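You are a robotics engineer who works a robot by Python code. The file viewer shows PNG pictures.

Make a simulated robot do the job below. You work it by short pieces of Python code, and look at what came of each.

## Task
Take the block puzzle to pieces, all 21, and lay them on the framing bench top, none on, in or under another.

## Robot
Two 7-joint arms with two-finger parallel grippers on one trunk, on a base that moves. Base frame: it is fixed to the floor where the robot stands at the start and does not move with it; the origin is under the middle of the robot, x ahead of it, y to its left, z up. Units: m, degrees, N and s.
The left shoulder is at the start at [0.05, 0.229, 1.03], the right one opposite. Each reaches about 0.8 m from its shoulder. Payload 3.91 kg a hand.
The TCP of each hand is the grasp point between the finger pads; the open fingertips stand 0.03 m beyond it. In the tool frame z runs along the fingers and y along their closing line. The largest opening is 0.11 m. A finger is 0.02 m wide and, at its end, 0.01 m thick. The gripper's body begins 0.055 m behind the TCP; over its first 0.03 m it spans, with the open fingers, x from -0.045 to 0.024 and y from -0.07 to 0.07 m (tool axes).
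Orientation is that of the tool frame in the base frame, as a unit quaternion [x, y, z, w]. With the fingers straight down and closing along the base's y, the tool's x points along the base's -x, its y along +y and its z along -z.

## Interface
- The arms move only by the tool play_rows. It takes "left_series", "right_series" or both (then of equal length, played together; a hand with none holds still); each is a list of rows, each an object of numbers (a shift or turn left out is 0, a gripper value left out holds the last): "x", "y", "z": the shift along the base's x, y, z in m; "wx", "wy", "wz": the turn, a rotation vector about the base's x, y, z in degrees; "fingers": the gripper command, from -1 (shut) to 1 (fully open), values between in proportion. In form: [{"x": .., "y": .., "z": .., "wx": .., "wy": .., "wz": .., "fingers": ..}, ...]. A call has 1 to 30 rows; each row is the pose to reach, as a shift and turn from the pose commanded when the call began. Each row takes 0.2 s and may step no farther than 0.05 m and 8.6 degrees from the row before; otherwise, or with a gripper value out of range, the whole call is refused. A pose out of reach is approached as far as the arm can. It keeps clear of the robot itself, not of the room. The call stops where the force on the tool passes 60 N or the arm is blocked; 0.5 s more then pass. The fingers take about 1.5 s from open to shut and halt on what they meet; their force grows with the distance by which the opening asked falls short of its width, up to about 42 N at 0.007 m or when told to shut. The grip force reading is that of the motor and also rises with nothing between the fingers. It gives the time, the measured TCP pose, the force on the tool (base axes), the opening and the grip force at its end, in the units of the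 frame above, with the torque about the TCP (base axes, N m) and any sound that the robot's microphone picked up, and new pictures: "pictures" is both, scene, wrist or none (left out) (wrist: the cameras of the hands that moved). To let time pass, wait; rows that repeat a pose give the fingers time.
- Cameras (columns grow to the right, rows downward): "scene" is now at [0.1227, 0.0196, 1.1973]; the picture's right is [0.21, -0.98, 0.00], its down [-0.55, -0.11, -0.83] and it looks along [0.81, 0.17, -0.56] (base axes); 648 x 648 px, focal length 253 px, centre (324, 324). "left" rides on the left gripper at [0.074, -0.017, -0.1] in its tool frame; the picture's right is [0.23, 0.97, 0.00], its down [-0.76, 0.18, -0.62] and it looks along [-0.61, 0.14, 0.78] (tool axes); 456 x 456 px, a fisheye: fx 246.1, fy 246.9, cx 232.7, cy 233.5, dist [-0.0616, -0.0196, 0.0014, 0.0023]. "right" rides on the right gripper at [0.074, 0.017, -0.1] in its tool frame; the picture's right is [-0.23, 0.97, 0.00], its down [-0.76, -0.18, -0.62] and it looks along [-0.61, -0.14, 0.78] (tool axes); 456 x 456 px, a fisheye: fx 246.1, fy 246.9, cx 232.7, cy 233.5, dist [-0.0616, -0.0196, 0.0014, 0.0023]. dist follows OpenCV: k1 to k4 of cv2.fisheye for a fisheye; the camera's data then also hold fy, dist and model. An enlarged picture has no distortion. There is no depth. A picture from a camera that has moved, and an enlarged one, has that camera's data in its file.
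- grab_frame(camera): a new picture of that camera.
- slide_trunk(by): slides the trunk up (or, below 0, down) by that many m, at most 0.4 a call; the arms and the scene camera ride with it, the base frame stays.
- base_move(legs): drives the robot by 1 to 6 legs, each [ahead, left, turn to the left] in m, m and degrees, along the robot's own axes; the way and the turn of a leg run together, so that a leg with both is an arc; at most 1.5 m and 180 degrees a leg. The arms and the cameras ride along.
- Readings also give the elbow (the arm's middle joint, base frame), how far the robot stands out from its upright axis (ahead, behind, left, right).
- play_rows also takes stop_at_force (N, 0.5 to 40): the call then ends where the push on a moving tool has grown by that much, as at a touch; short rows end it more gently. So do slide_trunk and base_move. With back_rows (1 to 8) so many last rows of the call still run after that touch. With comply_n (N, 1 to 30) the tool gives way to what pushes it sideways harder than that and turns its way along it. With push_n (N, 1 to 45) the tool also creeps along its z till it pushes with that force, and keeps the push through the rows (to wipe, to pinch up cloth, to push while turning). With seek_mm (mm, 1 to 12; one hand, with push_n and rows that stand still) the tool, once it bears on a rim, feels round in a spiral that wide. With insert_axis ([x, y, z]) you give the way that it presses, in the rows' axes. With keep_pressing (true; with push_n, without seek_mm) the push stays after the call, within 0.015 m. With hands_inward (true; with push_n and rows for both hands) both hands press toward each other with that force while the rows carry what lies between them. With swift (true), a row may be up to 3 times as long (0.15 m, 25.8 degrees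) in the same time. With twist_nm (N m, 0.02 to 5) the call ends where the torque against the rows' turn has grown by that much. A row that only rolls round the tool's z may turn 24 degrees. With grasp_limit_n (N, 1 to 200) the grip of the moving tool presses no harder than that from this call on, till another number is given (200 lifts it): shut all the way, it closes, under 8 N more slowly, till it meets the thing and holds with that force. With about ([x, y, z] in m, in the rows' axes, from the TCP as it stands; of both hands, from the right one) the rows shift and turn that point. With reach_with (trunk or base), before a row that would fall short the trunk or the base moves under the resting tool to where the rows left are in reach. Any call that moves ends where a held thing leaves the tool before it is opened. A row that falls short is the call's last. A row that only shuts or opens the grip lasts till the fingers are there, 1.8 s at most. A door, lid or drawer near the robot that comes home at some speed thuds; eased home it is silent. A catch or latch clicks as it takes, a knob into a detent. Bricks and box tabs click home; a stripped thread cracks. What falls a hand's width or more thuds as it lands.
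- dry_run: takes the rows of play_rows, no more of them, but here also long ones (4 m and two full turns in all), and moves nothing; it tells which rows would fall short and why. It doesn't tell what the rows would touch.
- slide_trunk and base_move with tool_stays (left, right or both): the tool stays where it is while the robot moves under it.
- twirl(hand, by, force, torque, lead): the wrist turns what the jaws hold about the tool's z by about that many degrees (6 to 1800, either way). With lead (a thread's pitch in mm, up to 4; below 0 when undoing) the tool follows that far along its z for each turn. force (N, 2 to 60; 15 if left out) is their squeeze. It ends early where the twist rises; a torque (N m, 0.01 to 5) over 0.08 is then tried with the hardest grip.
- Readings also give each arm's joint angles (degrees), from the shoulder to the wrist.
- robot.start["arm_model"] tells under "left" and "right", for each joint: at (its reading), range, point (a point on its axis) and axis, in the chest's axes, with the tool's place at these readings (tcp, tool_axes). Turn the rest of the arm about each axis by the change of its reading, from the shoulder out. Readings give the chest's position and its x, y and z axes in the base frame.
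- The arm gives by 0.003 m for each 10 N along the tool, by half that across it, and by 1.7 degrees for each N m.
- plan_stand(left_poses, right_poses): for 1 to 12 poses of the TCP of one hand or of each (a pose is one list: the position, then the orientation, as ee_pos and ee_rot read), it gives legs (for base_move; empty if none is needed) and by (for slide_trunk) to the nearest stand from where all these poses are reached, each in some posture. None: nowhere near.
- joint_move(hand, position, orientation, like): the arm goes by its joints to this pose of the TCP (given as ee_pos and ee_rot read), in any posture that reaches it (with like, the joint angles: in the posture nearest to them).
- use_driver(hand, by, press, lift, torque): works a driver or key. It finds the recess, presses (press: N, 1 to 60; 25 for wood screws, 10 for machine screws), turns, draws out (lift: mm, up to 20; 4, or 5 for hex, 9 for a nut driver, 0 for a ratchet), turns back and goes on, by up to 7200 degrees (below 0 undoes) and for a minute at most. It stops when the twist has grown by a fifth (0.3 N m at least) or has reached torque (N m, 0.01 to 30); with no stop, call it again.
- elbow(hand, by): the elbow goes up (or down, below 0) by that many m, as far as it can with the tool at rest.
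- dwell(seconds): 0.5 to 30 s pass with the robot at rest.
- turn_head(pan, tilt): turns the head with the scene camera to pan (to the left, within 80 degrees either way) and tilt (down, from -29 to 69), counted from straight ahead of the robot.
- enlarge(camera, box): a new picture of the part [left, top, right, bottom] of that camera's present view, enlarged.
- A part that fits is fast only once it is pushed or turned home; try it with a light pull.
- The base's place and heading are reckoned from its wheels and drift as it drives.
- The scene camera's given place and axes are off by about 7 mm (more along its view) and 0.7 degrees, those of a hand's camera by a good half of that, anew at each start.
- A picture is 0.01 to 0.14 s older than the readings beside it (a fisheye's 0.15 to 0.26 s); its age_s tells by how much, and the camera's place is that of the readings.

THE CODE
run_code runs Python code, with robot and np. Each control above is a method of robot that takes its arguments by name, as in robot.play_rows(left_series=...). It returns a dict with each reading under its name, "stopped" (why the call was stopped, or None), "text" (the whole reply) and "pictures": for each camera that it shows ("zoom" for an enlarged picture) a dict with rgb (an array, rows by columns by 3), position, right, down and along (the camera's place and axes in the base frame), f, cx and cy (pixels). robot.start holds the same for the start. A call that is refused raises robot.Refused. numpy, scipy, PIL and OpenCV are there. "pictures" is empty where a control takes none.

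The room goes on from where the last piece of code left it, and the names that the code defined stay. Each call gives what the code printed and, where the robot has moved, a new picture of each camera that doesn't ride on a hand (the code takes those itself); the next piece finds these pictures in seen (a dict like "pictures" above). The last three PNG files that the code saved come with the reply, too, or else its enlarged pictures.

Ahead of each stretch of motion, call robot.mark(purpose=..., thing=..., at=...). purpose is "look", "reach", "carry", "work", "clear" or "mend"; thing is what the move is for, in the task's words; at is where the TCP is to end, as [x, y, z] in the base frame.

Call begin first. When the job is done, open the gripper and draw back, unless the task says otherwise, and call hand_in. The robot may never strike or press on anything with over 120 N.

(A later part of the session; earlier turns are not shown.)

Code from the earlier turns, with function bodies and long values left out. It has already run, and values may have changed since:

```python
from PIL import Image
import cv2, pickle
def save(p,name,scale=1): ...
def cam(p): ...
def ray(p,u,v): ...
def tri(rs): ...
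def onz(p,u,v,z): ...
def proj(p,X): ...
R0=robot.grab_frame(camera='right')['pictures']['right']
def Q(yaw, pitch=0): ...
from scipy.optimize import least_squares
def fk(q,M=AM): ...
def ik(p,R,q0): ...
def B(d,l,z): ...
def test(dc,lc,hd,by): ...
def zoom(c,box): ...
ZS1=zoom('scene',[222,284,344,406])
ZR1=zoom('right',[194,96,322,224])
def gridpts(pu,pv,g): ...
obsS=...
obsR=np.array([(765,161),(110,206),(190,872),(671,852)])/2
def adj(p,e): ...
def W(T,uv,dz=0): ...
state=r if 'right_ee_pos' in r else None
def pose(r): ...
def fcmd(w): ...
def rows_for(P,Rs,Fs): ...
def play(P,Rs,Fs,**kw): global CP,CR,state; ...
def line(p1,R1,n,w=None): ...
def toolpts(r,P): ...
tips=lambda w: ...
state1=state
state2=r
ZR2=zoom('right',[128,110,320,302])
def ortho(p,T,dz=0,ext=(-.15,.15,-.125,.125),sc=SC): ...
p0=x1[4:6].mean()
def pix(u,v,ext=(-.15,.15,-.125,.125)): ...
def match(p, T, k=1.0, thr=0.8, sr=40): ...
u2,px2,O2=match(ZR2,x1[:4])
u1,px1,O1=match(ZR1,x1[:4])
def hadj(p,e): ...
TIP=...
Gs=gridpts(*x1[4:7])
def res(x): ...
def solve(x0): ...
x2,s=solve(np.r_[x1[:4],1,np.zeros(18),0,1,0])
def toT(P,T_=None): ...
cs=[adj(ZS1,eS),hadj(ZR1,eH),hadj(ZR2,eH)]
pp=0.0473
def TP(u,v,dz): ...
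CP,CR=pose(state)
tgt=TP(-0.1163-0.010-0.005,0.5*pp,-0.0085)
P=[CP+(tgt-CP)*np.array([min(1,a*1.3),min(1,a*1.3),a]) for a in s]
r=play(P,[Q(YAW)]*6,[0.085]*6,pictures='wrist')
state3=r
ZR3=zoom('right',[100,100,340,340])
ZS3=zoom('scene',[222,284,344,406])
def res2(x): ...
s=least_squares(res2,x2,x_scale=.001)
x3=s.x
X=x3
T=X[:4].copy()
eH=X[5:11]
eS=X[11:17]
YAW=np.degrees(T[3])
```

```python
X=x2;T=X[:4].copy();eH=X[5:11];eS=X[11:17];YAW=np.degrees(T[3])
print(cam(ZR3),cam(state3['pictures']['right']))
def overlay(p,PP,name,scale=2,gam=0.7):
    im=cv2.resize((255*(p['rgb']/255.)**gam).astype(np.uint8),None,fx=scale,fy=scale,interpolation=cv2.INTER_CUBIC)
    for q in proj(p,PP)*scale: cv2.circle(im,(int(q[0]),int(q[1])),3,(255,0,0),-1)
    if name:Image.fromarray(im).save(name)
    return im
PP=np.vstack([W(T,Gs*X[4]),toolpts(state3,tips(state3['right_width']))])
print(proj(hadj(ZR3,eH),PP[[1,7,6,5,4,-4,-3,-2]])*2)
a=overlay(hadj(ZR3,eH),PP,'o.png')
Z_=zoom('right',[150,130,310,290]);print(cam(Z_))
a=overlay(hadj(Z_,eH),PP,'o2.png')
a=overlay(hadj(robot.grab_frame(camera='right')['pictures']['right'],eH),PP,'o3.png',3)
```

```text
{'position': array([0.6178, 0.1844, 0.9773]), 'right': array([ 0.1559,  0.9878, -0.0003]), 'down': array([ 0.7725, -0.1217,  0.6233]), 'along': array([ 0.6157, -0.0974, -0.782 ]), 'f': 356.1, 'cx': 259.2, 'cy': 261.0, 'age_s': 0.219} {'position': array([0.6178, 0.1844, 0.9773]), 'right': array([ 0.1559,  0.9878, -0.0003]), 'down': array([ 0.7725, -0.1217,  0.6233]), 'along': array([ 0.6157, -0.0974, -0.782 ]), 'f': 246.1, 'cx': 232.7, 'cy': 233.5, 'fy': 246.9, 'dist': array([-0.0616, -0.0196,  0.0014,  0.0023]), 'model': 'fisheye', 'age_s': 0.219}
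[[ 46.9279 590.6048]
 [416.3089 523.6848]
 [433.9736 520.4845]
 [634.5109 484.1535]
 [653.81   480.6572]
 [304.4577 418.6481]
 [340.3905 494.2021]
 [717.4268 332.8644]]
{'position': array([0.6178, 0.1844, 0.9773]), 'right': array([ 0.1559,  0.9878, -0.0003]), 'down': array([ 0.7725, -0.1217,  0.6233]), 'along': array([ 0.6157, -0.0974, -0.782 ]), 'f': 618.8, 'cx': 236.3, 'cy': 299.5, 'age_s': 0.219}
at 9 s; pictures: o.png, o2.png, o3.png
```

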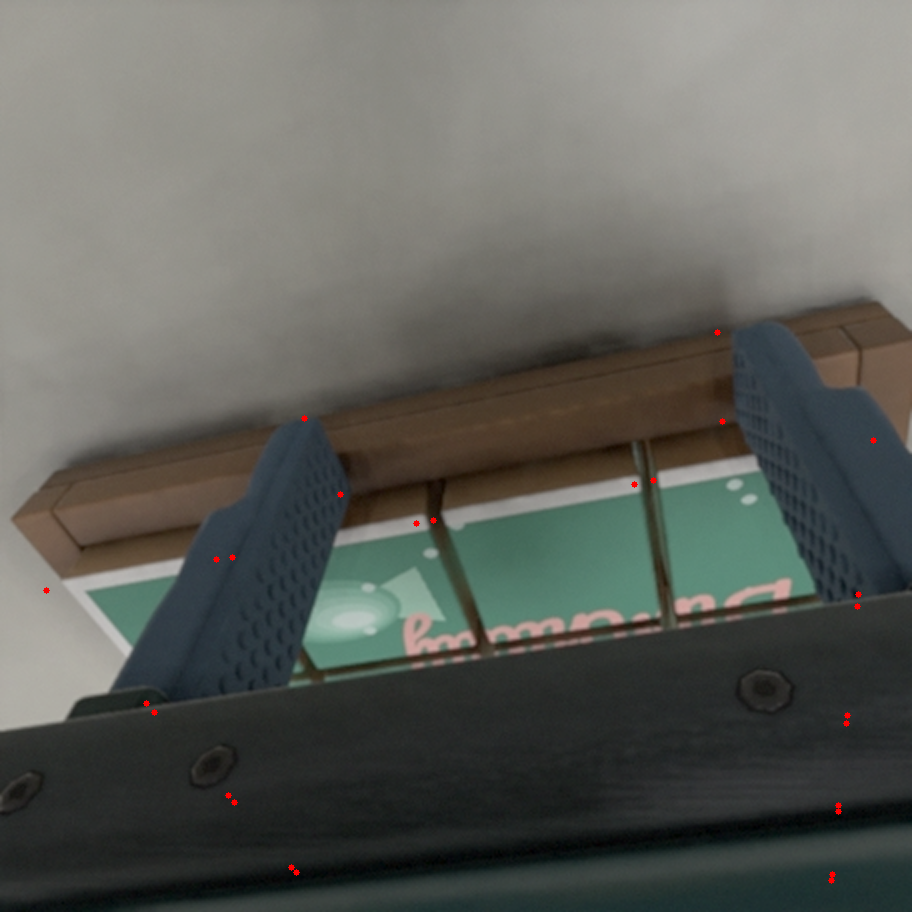

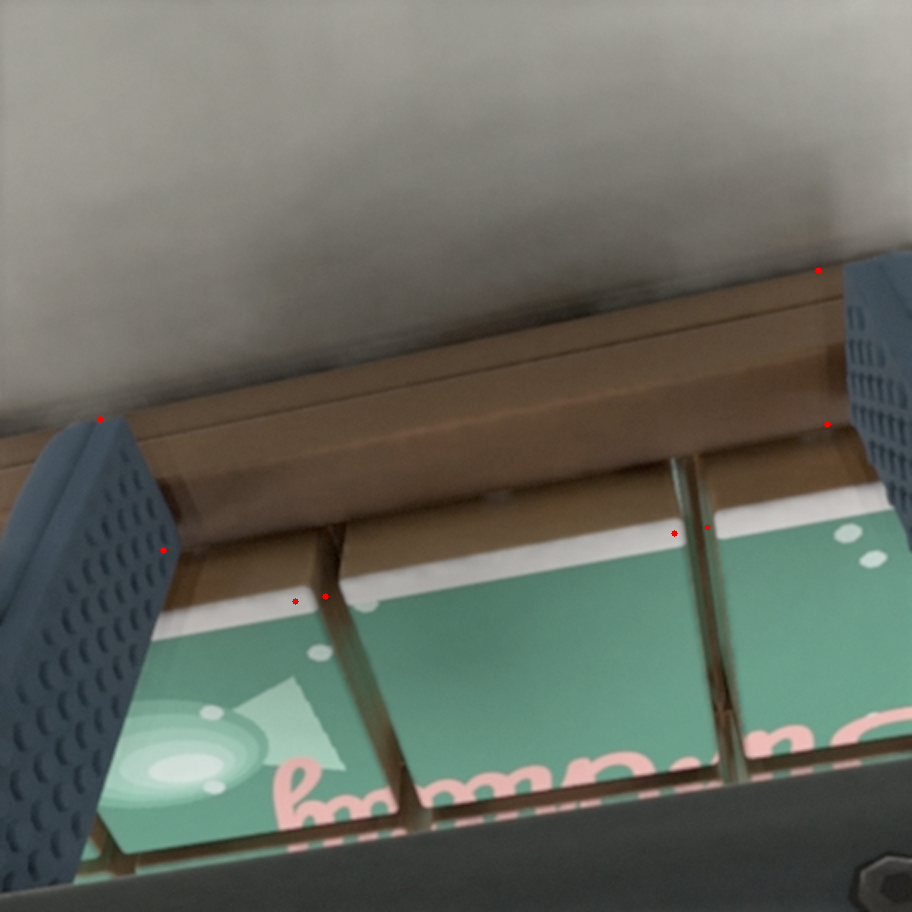

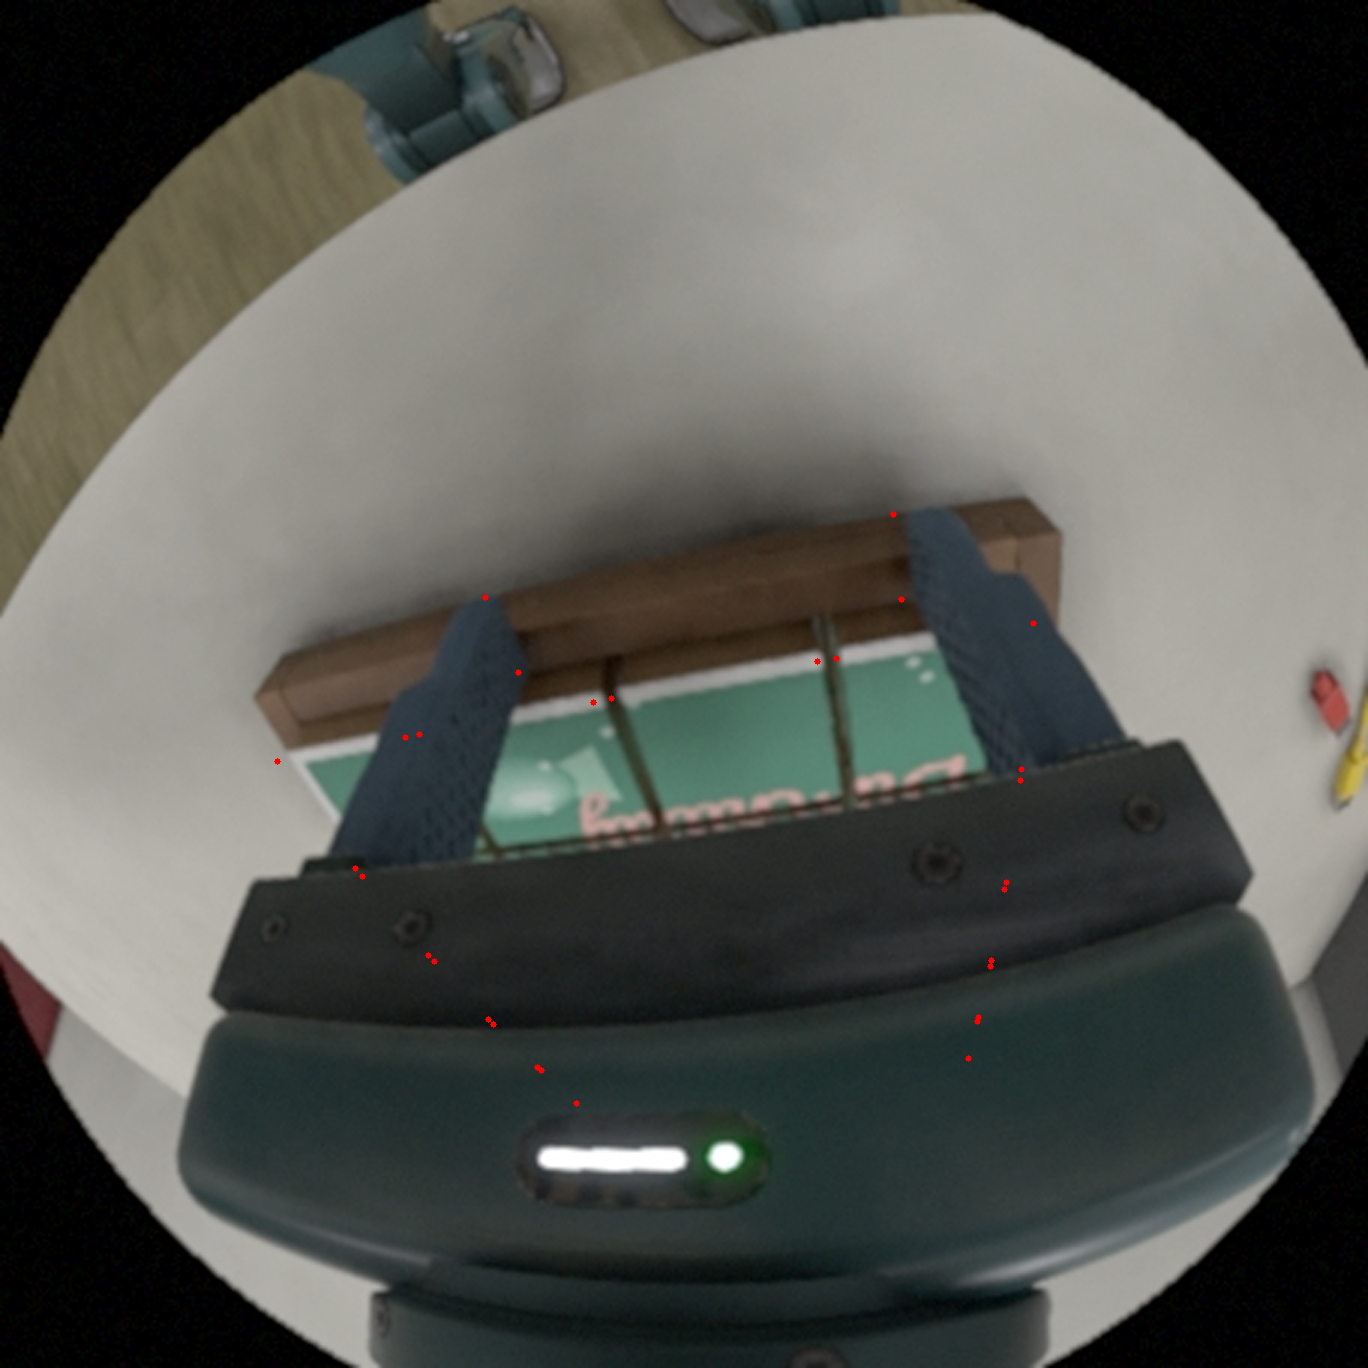

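```python
for st,p in ((robot.start,R0),(state1,ZR1),(state2,ZR2),(state3,ZR3)):
    m,R_=pose(st)
    print(m,R_.inv().apply(p['position']-m)*1000,R_.inv().apply(p['along']),R_.inv().apply(p['right']), 'camTCP',p['position']-R_.apply([.074,.017,-.1]))
print(state3['text'])
for st in (robot.start,state1,state2,state3):
    a,_,_=fk(np.array(st['right_joint angles']));print(np.array(st['chest position'])+np.array(st['chest axes']).T@a)
```

```text
[ 0.4004 -0.1138  1.1043] [  72.5      18.8046 -102.2626] [-0.6059 -0.1429  0.7826] [-0.2264  0.9741  0.0025] camTCP [ 0.4019 -0.112   1.1066]
[0.7104 0.1045 1.2044] [  73.1229   16.5965 -101.9159] [-0.607  -0.1404  0.7821] [-0.2264  0.9741 -0.0008] camTCP [0.7113 0.1043 1.2063]
[0.6969 0.1707 1.0093] [  72.7512   17.5344 -101.9   ] [-0.6079 -0.1406  0.7815] [-0.2249  0.9743  0.0003] camTCP [0.6981 0.1713 1.0112]
[0.6914 0.1699 0.8769] [  72.4048   19.6153 -100.4   ] [-0.6074 -0.1403  0.782 ] [-0.2246  0.9745  0.0003] camTCP [0.6928 0.1726 0.8773]
time_s: 8.9
left_ee_pos: [0.6828, 0.4031, 1.1649]
left_ee_rot: [-0.119, 0.993, 0.0, 0.0]
left_wrist_force: [-1.0, -0.3, -0.2]
left_ft_torque: [0.0, 0.02, -0.04]
left_width: 0.1097
left_gripper_force: 0.1
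left_joint angles: [110.3, 37.7, -76.1, 90.5, 108.0, -115.4, 58.9]
left_elbow: [0.4806, 0.579, 1.221]
right_ee_pos: [0.6914, 0.1699, 0.8769]
right_ee_rot: [-0.035, 0.999, 0.0, 0.0]
right_wrist_force: [0.1, -0.7, 0.6]
right_ft_torque: [0.02, -0.03, 0.01]
right_width: 0.0849
right_gripper_force: 0.0
right_joint angles: [94.8, 22.2, -106.7, 106.0, -89.8, 74.5, -87.4]
right_elbow: [0.7077, -0.121, 1.1469]
right joints allow a turn about the tool's z of: [260.0, -80.0]
trunk travel left (down, up): [-0.347, 0.156]
robot x, y, heading: [0.2941, 0.1194, 13.3]
stands out: [0.491, 0.295, 0.472, 0.39]
chest position: [0.294, 0.1199, 1.1279]
chest axes: [[0.9719, 0.2355, 0.0], [-0.2355, 0.9719, 0.0], [0.0, 0.0, 1.0]]
head pan, tilt: [-22.0, 45.0]
[ 0.4005 -0.114   1.1051]
[0.7108 0.1033 1.2053]
[0.6983 0.1708 1.0094]
[0.6915 0.171  0.8767]
at 9 s; pictures: none, as the robot has not moved
```

```python
MO=np.array([.074,.017,-.1])
def tied(p,st,d=np.zeros(3)):
    m,R_=pose(st);q=dict(p);q['position']=m+d+R_.apply(MO);return q
u3=Gs[[1,7,6,5,4]];px3=np.array([(62,579),(427,514),(443,511),(640,476),(659,473)])/2
def res3(x):
    T=x[:4];k=x[4];e=x[5:11];o=[];D=x[26:35].reshape(3,3);Rr=x[35:44].reshape(3,3)
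    sts=[state1,state2,state3]
    C=lambda p,i:adj(hadj(tied(p,sts[i],D[i]),e),np.r_[0,0,0,Rr[i]])
    o.append((proj(C(ZR1,0),W(T,u1*k))-px1).ravel()/.3)
    o.append((proj(C(ZR2,1),W(T,u2*k))-px2).ravel()/.3)
    o.append((proj(C(ZR1,0),W(T,Gs[:4]*k))-obsR).ravel()/.7)
    o.append((proj(C(ZR2,1),W(T,Gs[:2]*k))-np.array([(787,188),(109,343)])/2).ravel()/.7)
    o.append((proj(C(ZR3,2),W(T,u3*k))-px3).ravel()/.6)
    for p,st,idx,px in TIP+[(ZR3,state3,[0,1,2],np.array([(321,419),(351,489),(733,330)])/2)]:
        tp=tips(st['right_width']+x[23]);tp[:,0]*=x[24];tp[:,2]+=x[25]
        o.append((proj(hadj(tied(p,st),e),toolpts(st,tp[idx]))-px).ravel()/(p['f']/500))
    o.append((proj(adj(ZS1,x[11:17]),W(T,Gs*k))-obsS).ravel()/.6)
    o+=[e[:3]/.003,e[3:]/.005,x[11:14]/.006,x[14:17]/.008,x[17:20]/.003,x[20:23]/.005,[x[23]/.001,(x[24]-1)/.05,x[25]/.0007],D.ravel()/.0008,Rr.ravel()/.001]
    return np.concatenate(o)
s=least_squares(res3,np.r_[x2,np.zeros(18)],x_scale=.001);x4=s.x
print(x4[:5],np.degrees(x4[3]),x4[4]*p0,x4[5:11],x4[11:17],x4[23:26]);print(x4[26:35].reshape(3,3)*1000,x4[35:].reshape(3,3));print(np.round(s.fun,1))
print(np.sqrt(np.diag(np.linalg.inv(s.jac.T@s.jac)))[:5])
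```

```text
[0.8248 0.1547 0.8542 0.0675 0.9806] 3.867303997443085 0.047507603672879775 [-0.0007  0.0007 -0.0008  0.0015 -0.0057 -0.0027] [ 0.0096 -0.0047 -0.0079  0.0024  0.0009  0.0003] [ 0.0009  0.9649 -0.    ]
[[-0.4546 -0.2633  0.5115]
 [ 0.2986  0.2314 -0.8685]
 [-0.014   0.1153  0.4968]] [[-0.0003  0.      0.0001]
 [ 0.0002  0.0001 -0.0004]
 [-0.0002 -0.0001  0.0004]]
[-0.  -0.3 -0.3 -0.1 -0.2  0.1  0.2 -0.4 -0.3 -0.   0.1 -0.3  0.4 -0.
 -0.1 -0.1  0.2 -0.   0.5 -0.1  0.1  0.2  0.5 -0.   0.2 -0.1  0.3 -0.1
  0.3  0.1  0.1 -0.1 -0.3 -0.3  0.  -0.3  0.1 -0.1 -0.4 -0.2 -0.2 -0.1
 -0.3  0.3 -0.2  0.2  0.5  1.  -0.6  0.1 -1.6  1.4 -1.1 -0.1  0.2  0.4
  0.6  0.9  0.4  0.7 -1.1  0.3  0.1  0.2  0.4 -0.3  0.4 -0.6  0.5  0.9
  0.2  0.7  0.4  0.5  0.4 -0.3  0.2 -0.6  0.8 -1.1 -0.2 -0.1 -2.  -1.2
  0.5  0.5 -0.7  0.8 -0.2  0.1 -0.3  0.6  0.5  0.3  0.3  0.1  0.4  0.3
  0.   0.2  0.5 -0.2  0.4 -0.1  0.1  0.5 -0.4  0.6  0.4  0.1  0.1 -0.6
 -0.2 -0.9 -0.5 -0.8  0.2  0.2 -0.2  0.   0.1  0.4 -0.4  0.6 -0.2  0.
 -0.4 -0.9  0.3  0.3  0.4 -0.9  0.2  0.2 -0.2 -0.7 -0.4  0.5 -0.5 -0.1
 -0.2  0.2 -0.3  0.3 -1.1 -0.5  1.6 -0.8 -1.3  0.3  0.1  0.  -0.  -0.
  0.   0.  -0.  -0.   0.9 -0.7 -0.1 -0.6 -0.3  0.6  0.4  0.3 -1.1 -0.
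  0.1  0.6 -0.3  0.   0.1  0.2  0.1 -0.4 -0.2 -0.1  0.4]
[0.0011 0.0006 0.0016 0.0021 0.0037]
at 9 s; pictures: none, as the robot has not moved
```

```python
X=x4;T=X[:4].copy();eH=X[5:11];eS=X[11:17];YAW=np.degrees(T[3]);pp=X[4]*p0;bb=pp-0.004;K=X[4]
def hcam(p,st=None): return hadj(tied(p,st or state),eH)
print(np.round(toT(toolpts(state,tips(state['right_width'])))*1000,1))
tgt=TP(-0.1003-0.0097,0.5*pp,-0.0082)
robot.mark(purpose='work',thing='block puzzle, first and third column',at=list(map(float,tgt)))
r=play(*line(tgt,Q(YAW),5,0.085),stop_at_force=6,pictures='wrist');state4=r
print(np.round(toT(toolpts(state,tips(state['right_width'])))*1000,1))
ZR4=zoom('right',[90,90,370,370]);save(ZR4,'zr.png',2)
ZS4=zoom('scene',[222,284,344,406]);save(ZS4,'zs.png',1.5)
ZL4=zoom('left',[50,72,162,184]);save(ZL4,'zl.png',2)
```

```text
[[-142.   -18.3   -7.3]
 [-122.   -18.3   -7.3]
 [-142.2   66.6   -7.3]
 [-122.2   66.6   -7.3]]
STOPPED stopped in row 4 (right hand): the force on the tool changed by as much as was asked; the commanded pose now lies on the row's line, as far along as the tool got
t 10.2 pos [0.6984 0.1699 0.8773] err mm [-15.   -1.1   1.3] rot [0.   0.   0.03] F [-1.6, -0.5, 0.0] w 0.0846 g 0.0
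[[-135.1  -18.6   -6.9]
 [-115.1  -18.6   -6.9]
 [-135.1   66.    -6.9]
 [-115.1   66.    -6.9]]
at 10 s; pictures: scene, zr.png, zs.png, zl.png
```

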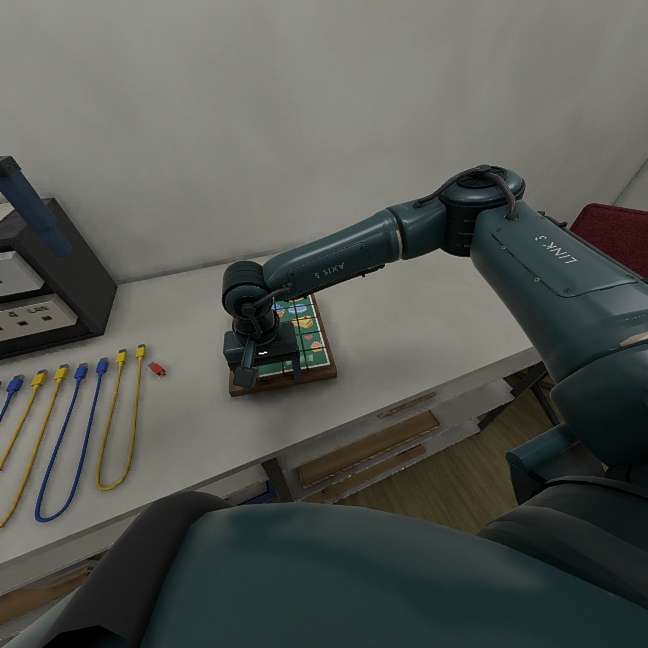

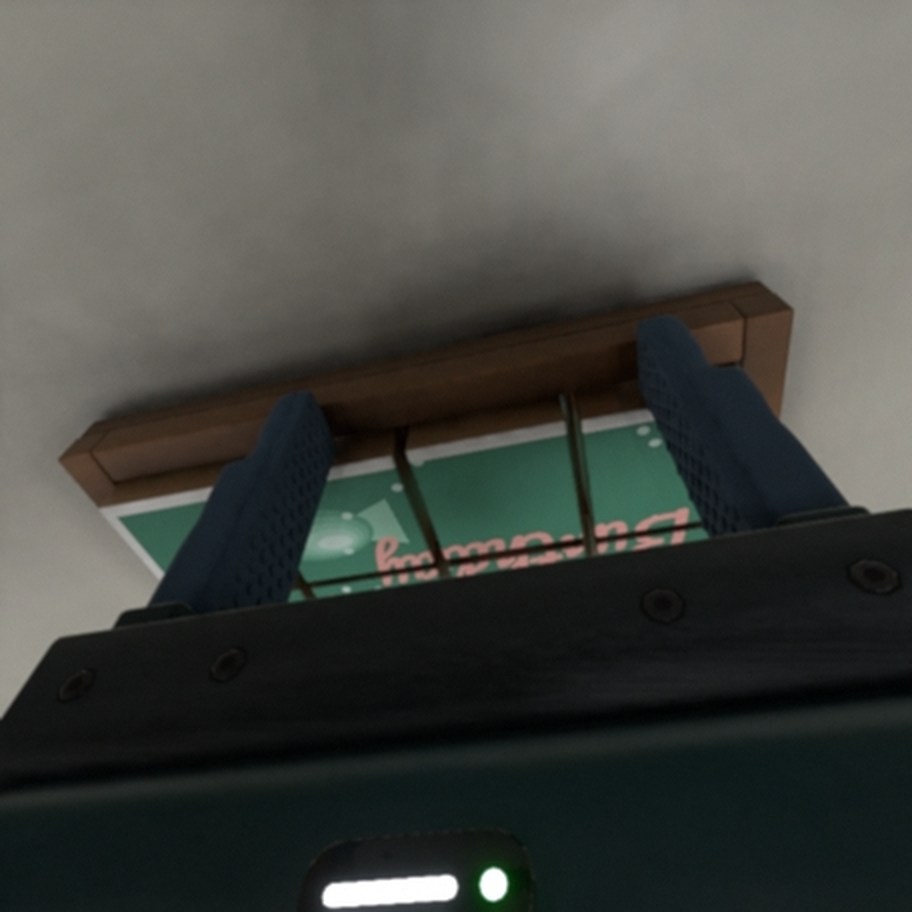

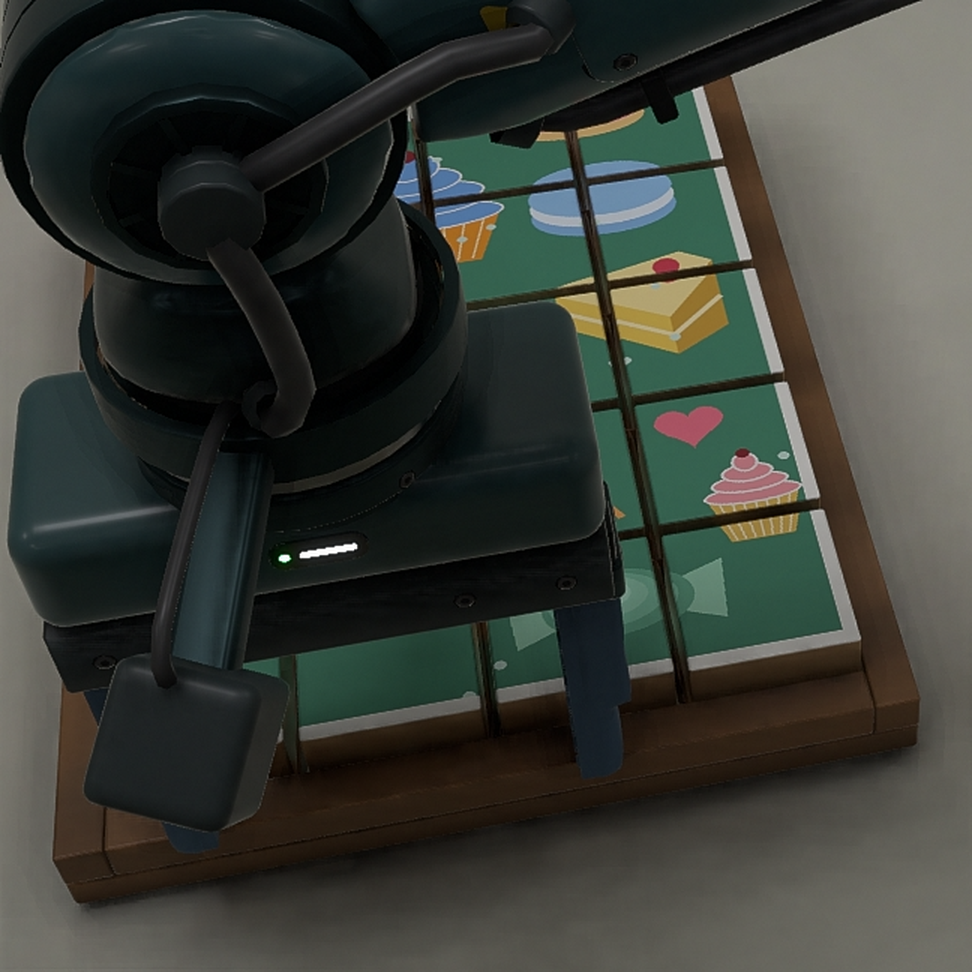

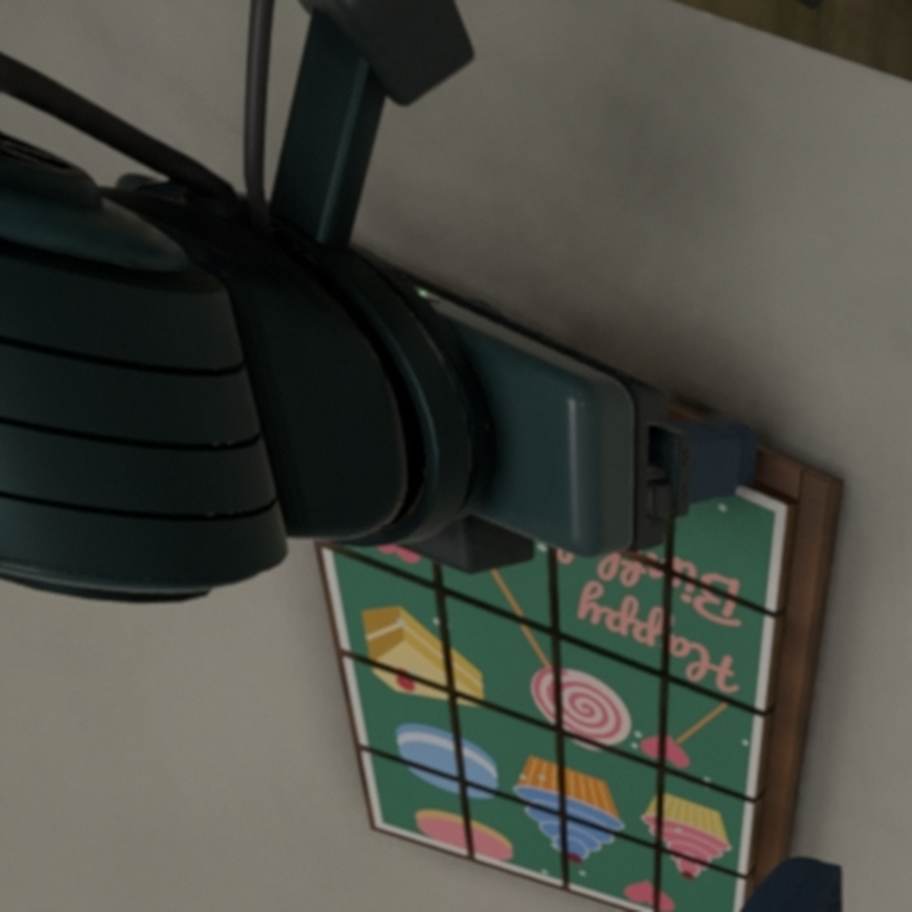

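```python
def gam(a,g=.55): return (255*(a/255.)**g).astype(np.uint8)
A_=zoom('right',[236,190,312,266]);B_=zoom('right',[170,200,246,276])
Image.fromarray(gam(np.hstack([B_['rgb'],A_['rgb']]))).resize((1824,912),Image.LANCZOS).save('g.png')
O3=ortho(adj(ZS3,eS),T);O4=ortho(adj(ZS4,eS),T)
D=np.stack([cv2.cvtColor(O3,cv2.COLOR_RGB2GRAY),cv2.cvtColor(O4,cv2.COLOR_RGB2GRAY),cv2.cvtColor(O4,cv2.COLOR_RGB2GRAY)],2)
Image.fromarray(gam(D)).save('d.png')
Image.fromarray(gam(ZS1['rgb'][330:600,120:520])).resize((1600,1080),Image.LANCZOS).save('s.png')
print(state['text'])
```

```text
time_s: 10.2
left_ee_pos: [0.6826, 0.4031, 1.165]
left_ee_rot: [-0.119, 0.993, 0.0, 0.0]
left_wrist_force: [0.3, -0.4, -0.6]
left_ft_torque: [-0.01, 0.0, 0.0]
left_width: 0.1097
left_gripper_force: 0.0
left_joint angles: [110.3, 37.7, -76.1, 90.5, 108.0, -115.4, 58.9]
left_elbow: [0.4806, 0.579, 1.221]
right_ee_pos: [0.6984, 0.1699, 0.8773]
right_ee_rot: [-0.034, 0.999, 0.0, 0.0]
right_wrist_force: [-1.6, -0.5, 0.0]
right_ft_torque: [-0.04, 0.07, -0.08]
right_width: 0.0846
right_gripper_force: 0.0
right_joint angles: [94.6, 22.4, -106.6, 104.9, -89.6, 74.6, -88.5]
right_elbow: [0.7047, -0.1208, 1.1444]
right joints allow a turn about the tool's z of: [260.0, -80.0]
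trunk travel left (down, up): [-0.347, 0.156]
robot x, y, heading: [0.2941, 0.1194, 13.3]
stands out: [0.491, 0.295, 0.472, 0.391]
chest position: [0.2938, 0.1199, 1.1279]
chest axes: [[0.9719, 0.2355, 0.0003], [-0.2355, 0.9719, -0.0001], [-0.0003, 0.0, 1.0]]
head pan, tilt: [-22.0, 45.0]
stopped in row 4 (right hand): the force on the tool changed by as much as was asked; the commanded pose now lies on the row's line, as far along as the tool got
at 10 s; pictures: g.png, d.png, s.png
```

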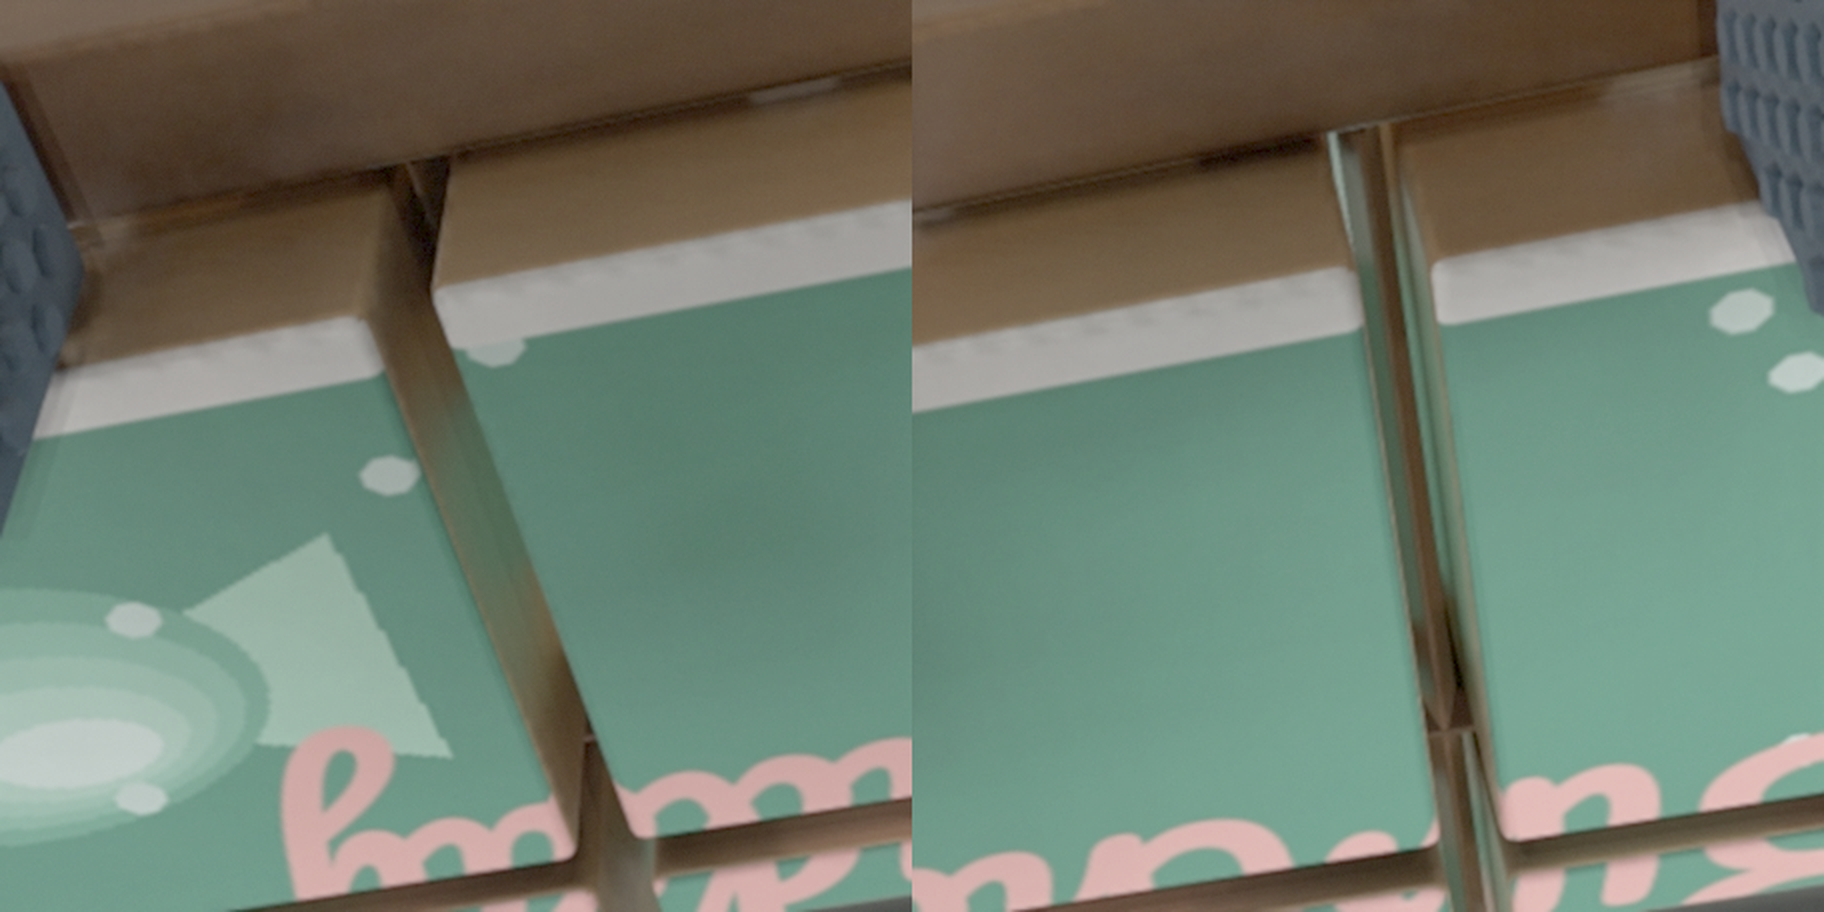

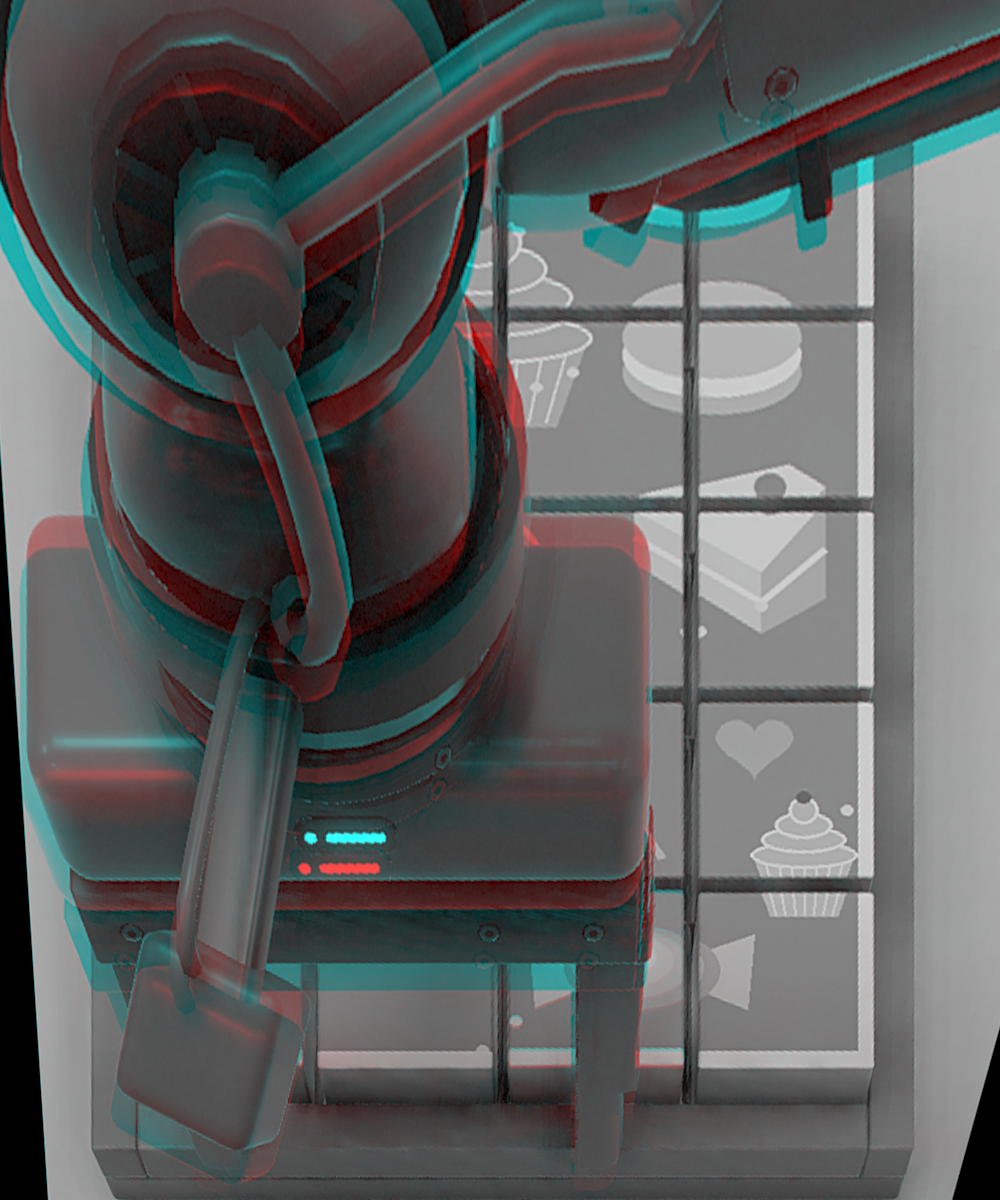

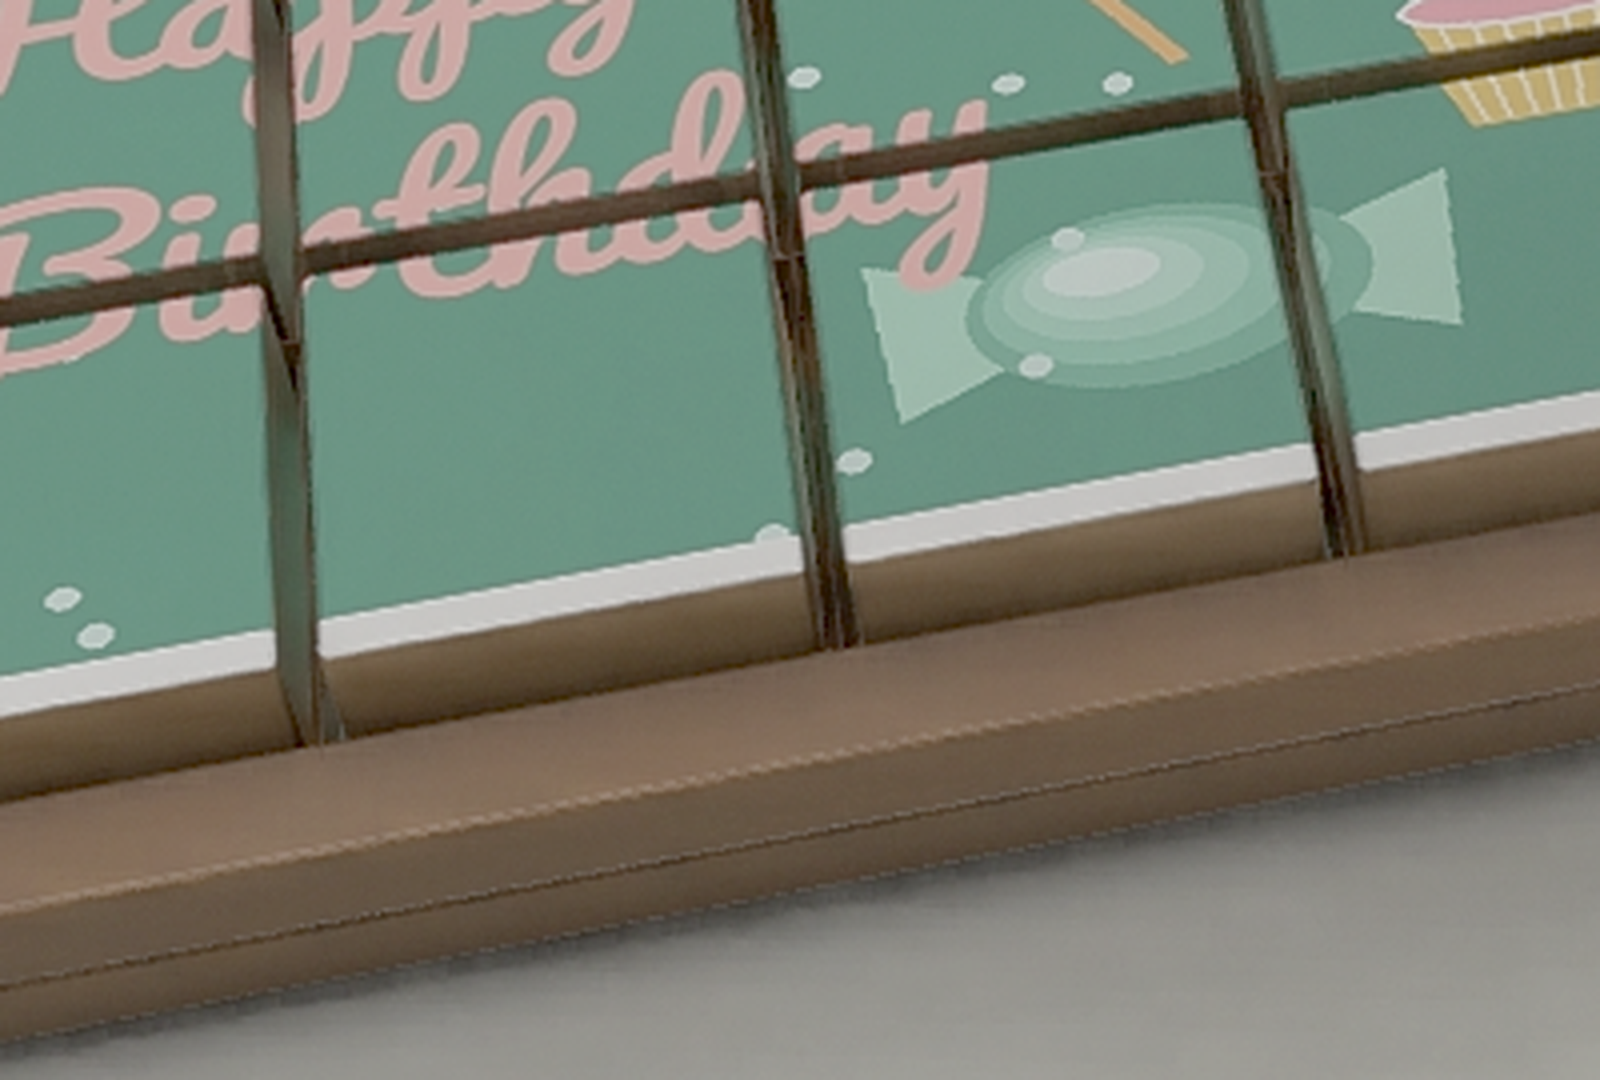

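```python
cS=adj(ZS1,eS)
for nm,(a,b) in dict(c12=(785,257),c01=(290,343),c23=(1272,175)).items():
    u_,v_=120+a/4,330+b/4
    print(nm,[np.round(toT(onz(cS,u_,v_,T[2]-d))[0]*1000,1) for d in (0.006,0.012,0.018,0.024)])
cA=hcam(A_);cB=hcam(B_)
print('line c01',[np.round(toT(onz(cA,(1450-912)/2,730/2,T[2]-d))[0]*1000,1) for d in (0.006,0.012,0.018,0.024)])
print('line c12',[np.round(toT(onz(cB,590/2,738/2,T[2]-d))[0]*1000,1) for d in (0.006,0.012,0.018,0.024)])
for nm,rs in (('c01',[ray(cS,120+290/4,330+343/4),ray(cA,(1450-912)/2,365)]),('c12',[ray(cS,120+785/4,330+257/4),ray(cB,295,369)])):
    P,e=tri(rs);print(nm,toT(P)*1000,e)
for nm,c,a in (('c1FL',cA,((1350-912)/2,267/2)),('c0FR',cA,((1432-912)/2,262/2)),('c1BL',cA,((1437-912)/2,843/2)),('c0BR',cA,((1505-912)/2,843/2)),('c2FL',cB,(365/2,316/2)),('c1FR',cB,(433/2,288/2)),('c2BL',cB,(578/2,856/2)),('c1BR',cB,(636/2,838/2))):
    print(nm,np.round(toT(onz(c,*a,T[2]))[0]*1000,1))
print('gap r0|r1 at',-1.5*pp*1000)
Image.fromarray(gam(ZS1['rgb'][40:400,240:520],.45)).resize((1120,1440),Image.LANCZOS).save('s.png')
Image.fromarray(gam(ZR2['rgb'][90:380,160:400],.45)).resize((1200,1450),Image.LANCZOS).save('s2.png')
```

```text
c12 [array([-75.9,   0.5,  -6. ]), array([-71.2,   0.7, -12. ]), array([-66.4,   1. , -18. ]), array([-61.7,   1.3, -24. ])]
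c01 [array([-76.,  48.,  -6.]), array([-71.3,  49. , -12. ]), array([-66.6,  49.9, -18. ]), array([-61.8,  50.8, -24. ])]
c23 [array([-76.1, -47.6,  -6. ]), array([-71.3, -48. , -12. ]), array([-66.6, -48.4, -18. ]), array([-61.9, -48.8, -24. ])]
line c01 [array([-74.1,  47.6,  -6. ]), array([-68.4,  47.9, -12. ]), array([-62.6,  48.3, -18. ]), array([-56.9,  48.6, -24. ])]
line c12 [array([-73.9,  -0.8,  -6. ]), array([-68.1,  -2.7, -12. ]), array([-62.3,  -4.6, -18. ]), array([-56.6,  -6.5, -24. ])]
c01 [[-82.4893  46.8843   2.4522]] [0.3, 0.3]
c12 [[-78.7339   0.4583  -1.632 ]] [0.5, 0.5]
c1FL [-114.4   45.4    0. ]
c0FR [-113.8   49.7    0. ]
c1BL [-70.5  45.5   0. ]
c0BR [-69.5  49.6   0. ]
c2FL [-113.6   -2.4    0. ]
c1FR [-114.6    1.7    0. ]
c2BL [-69.6  -2.5   0. ]
c1BR [-70.4   1.6   0. ]
gap r0|r1 at -71.26140550931967
at 10 s; pictures: s.png, s2.png
```

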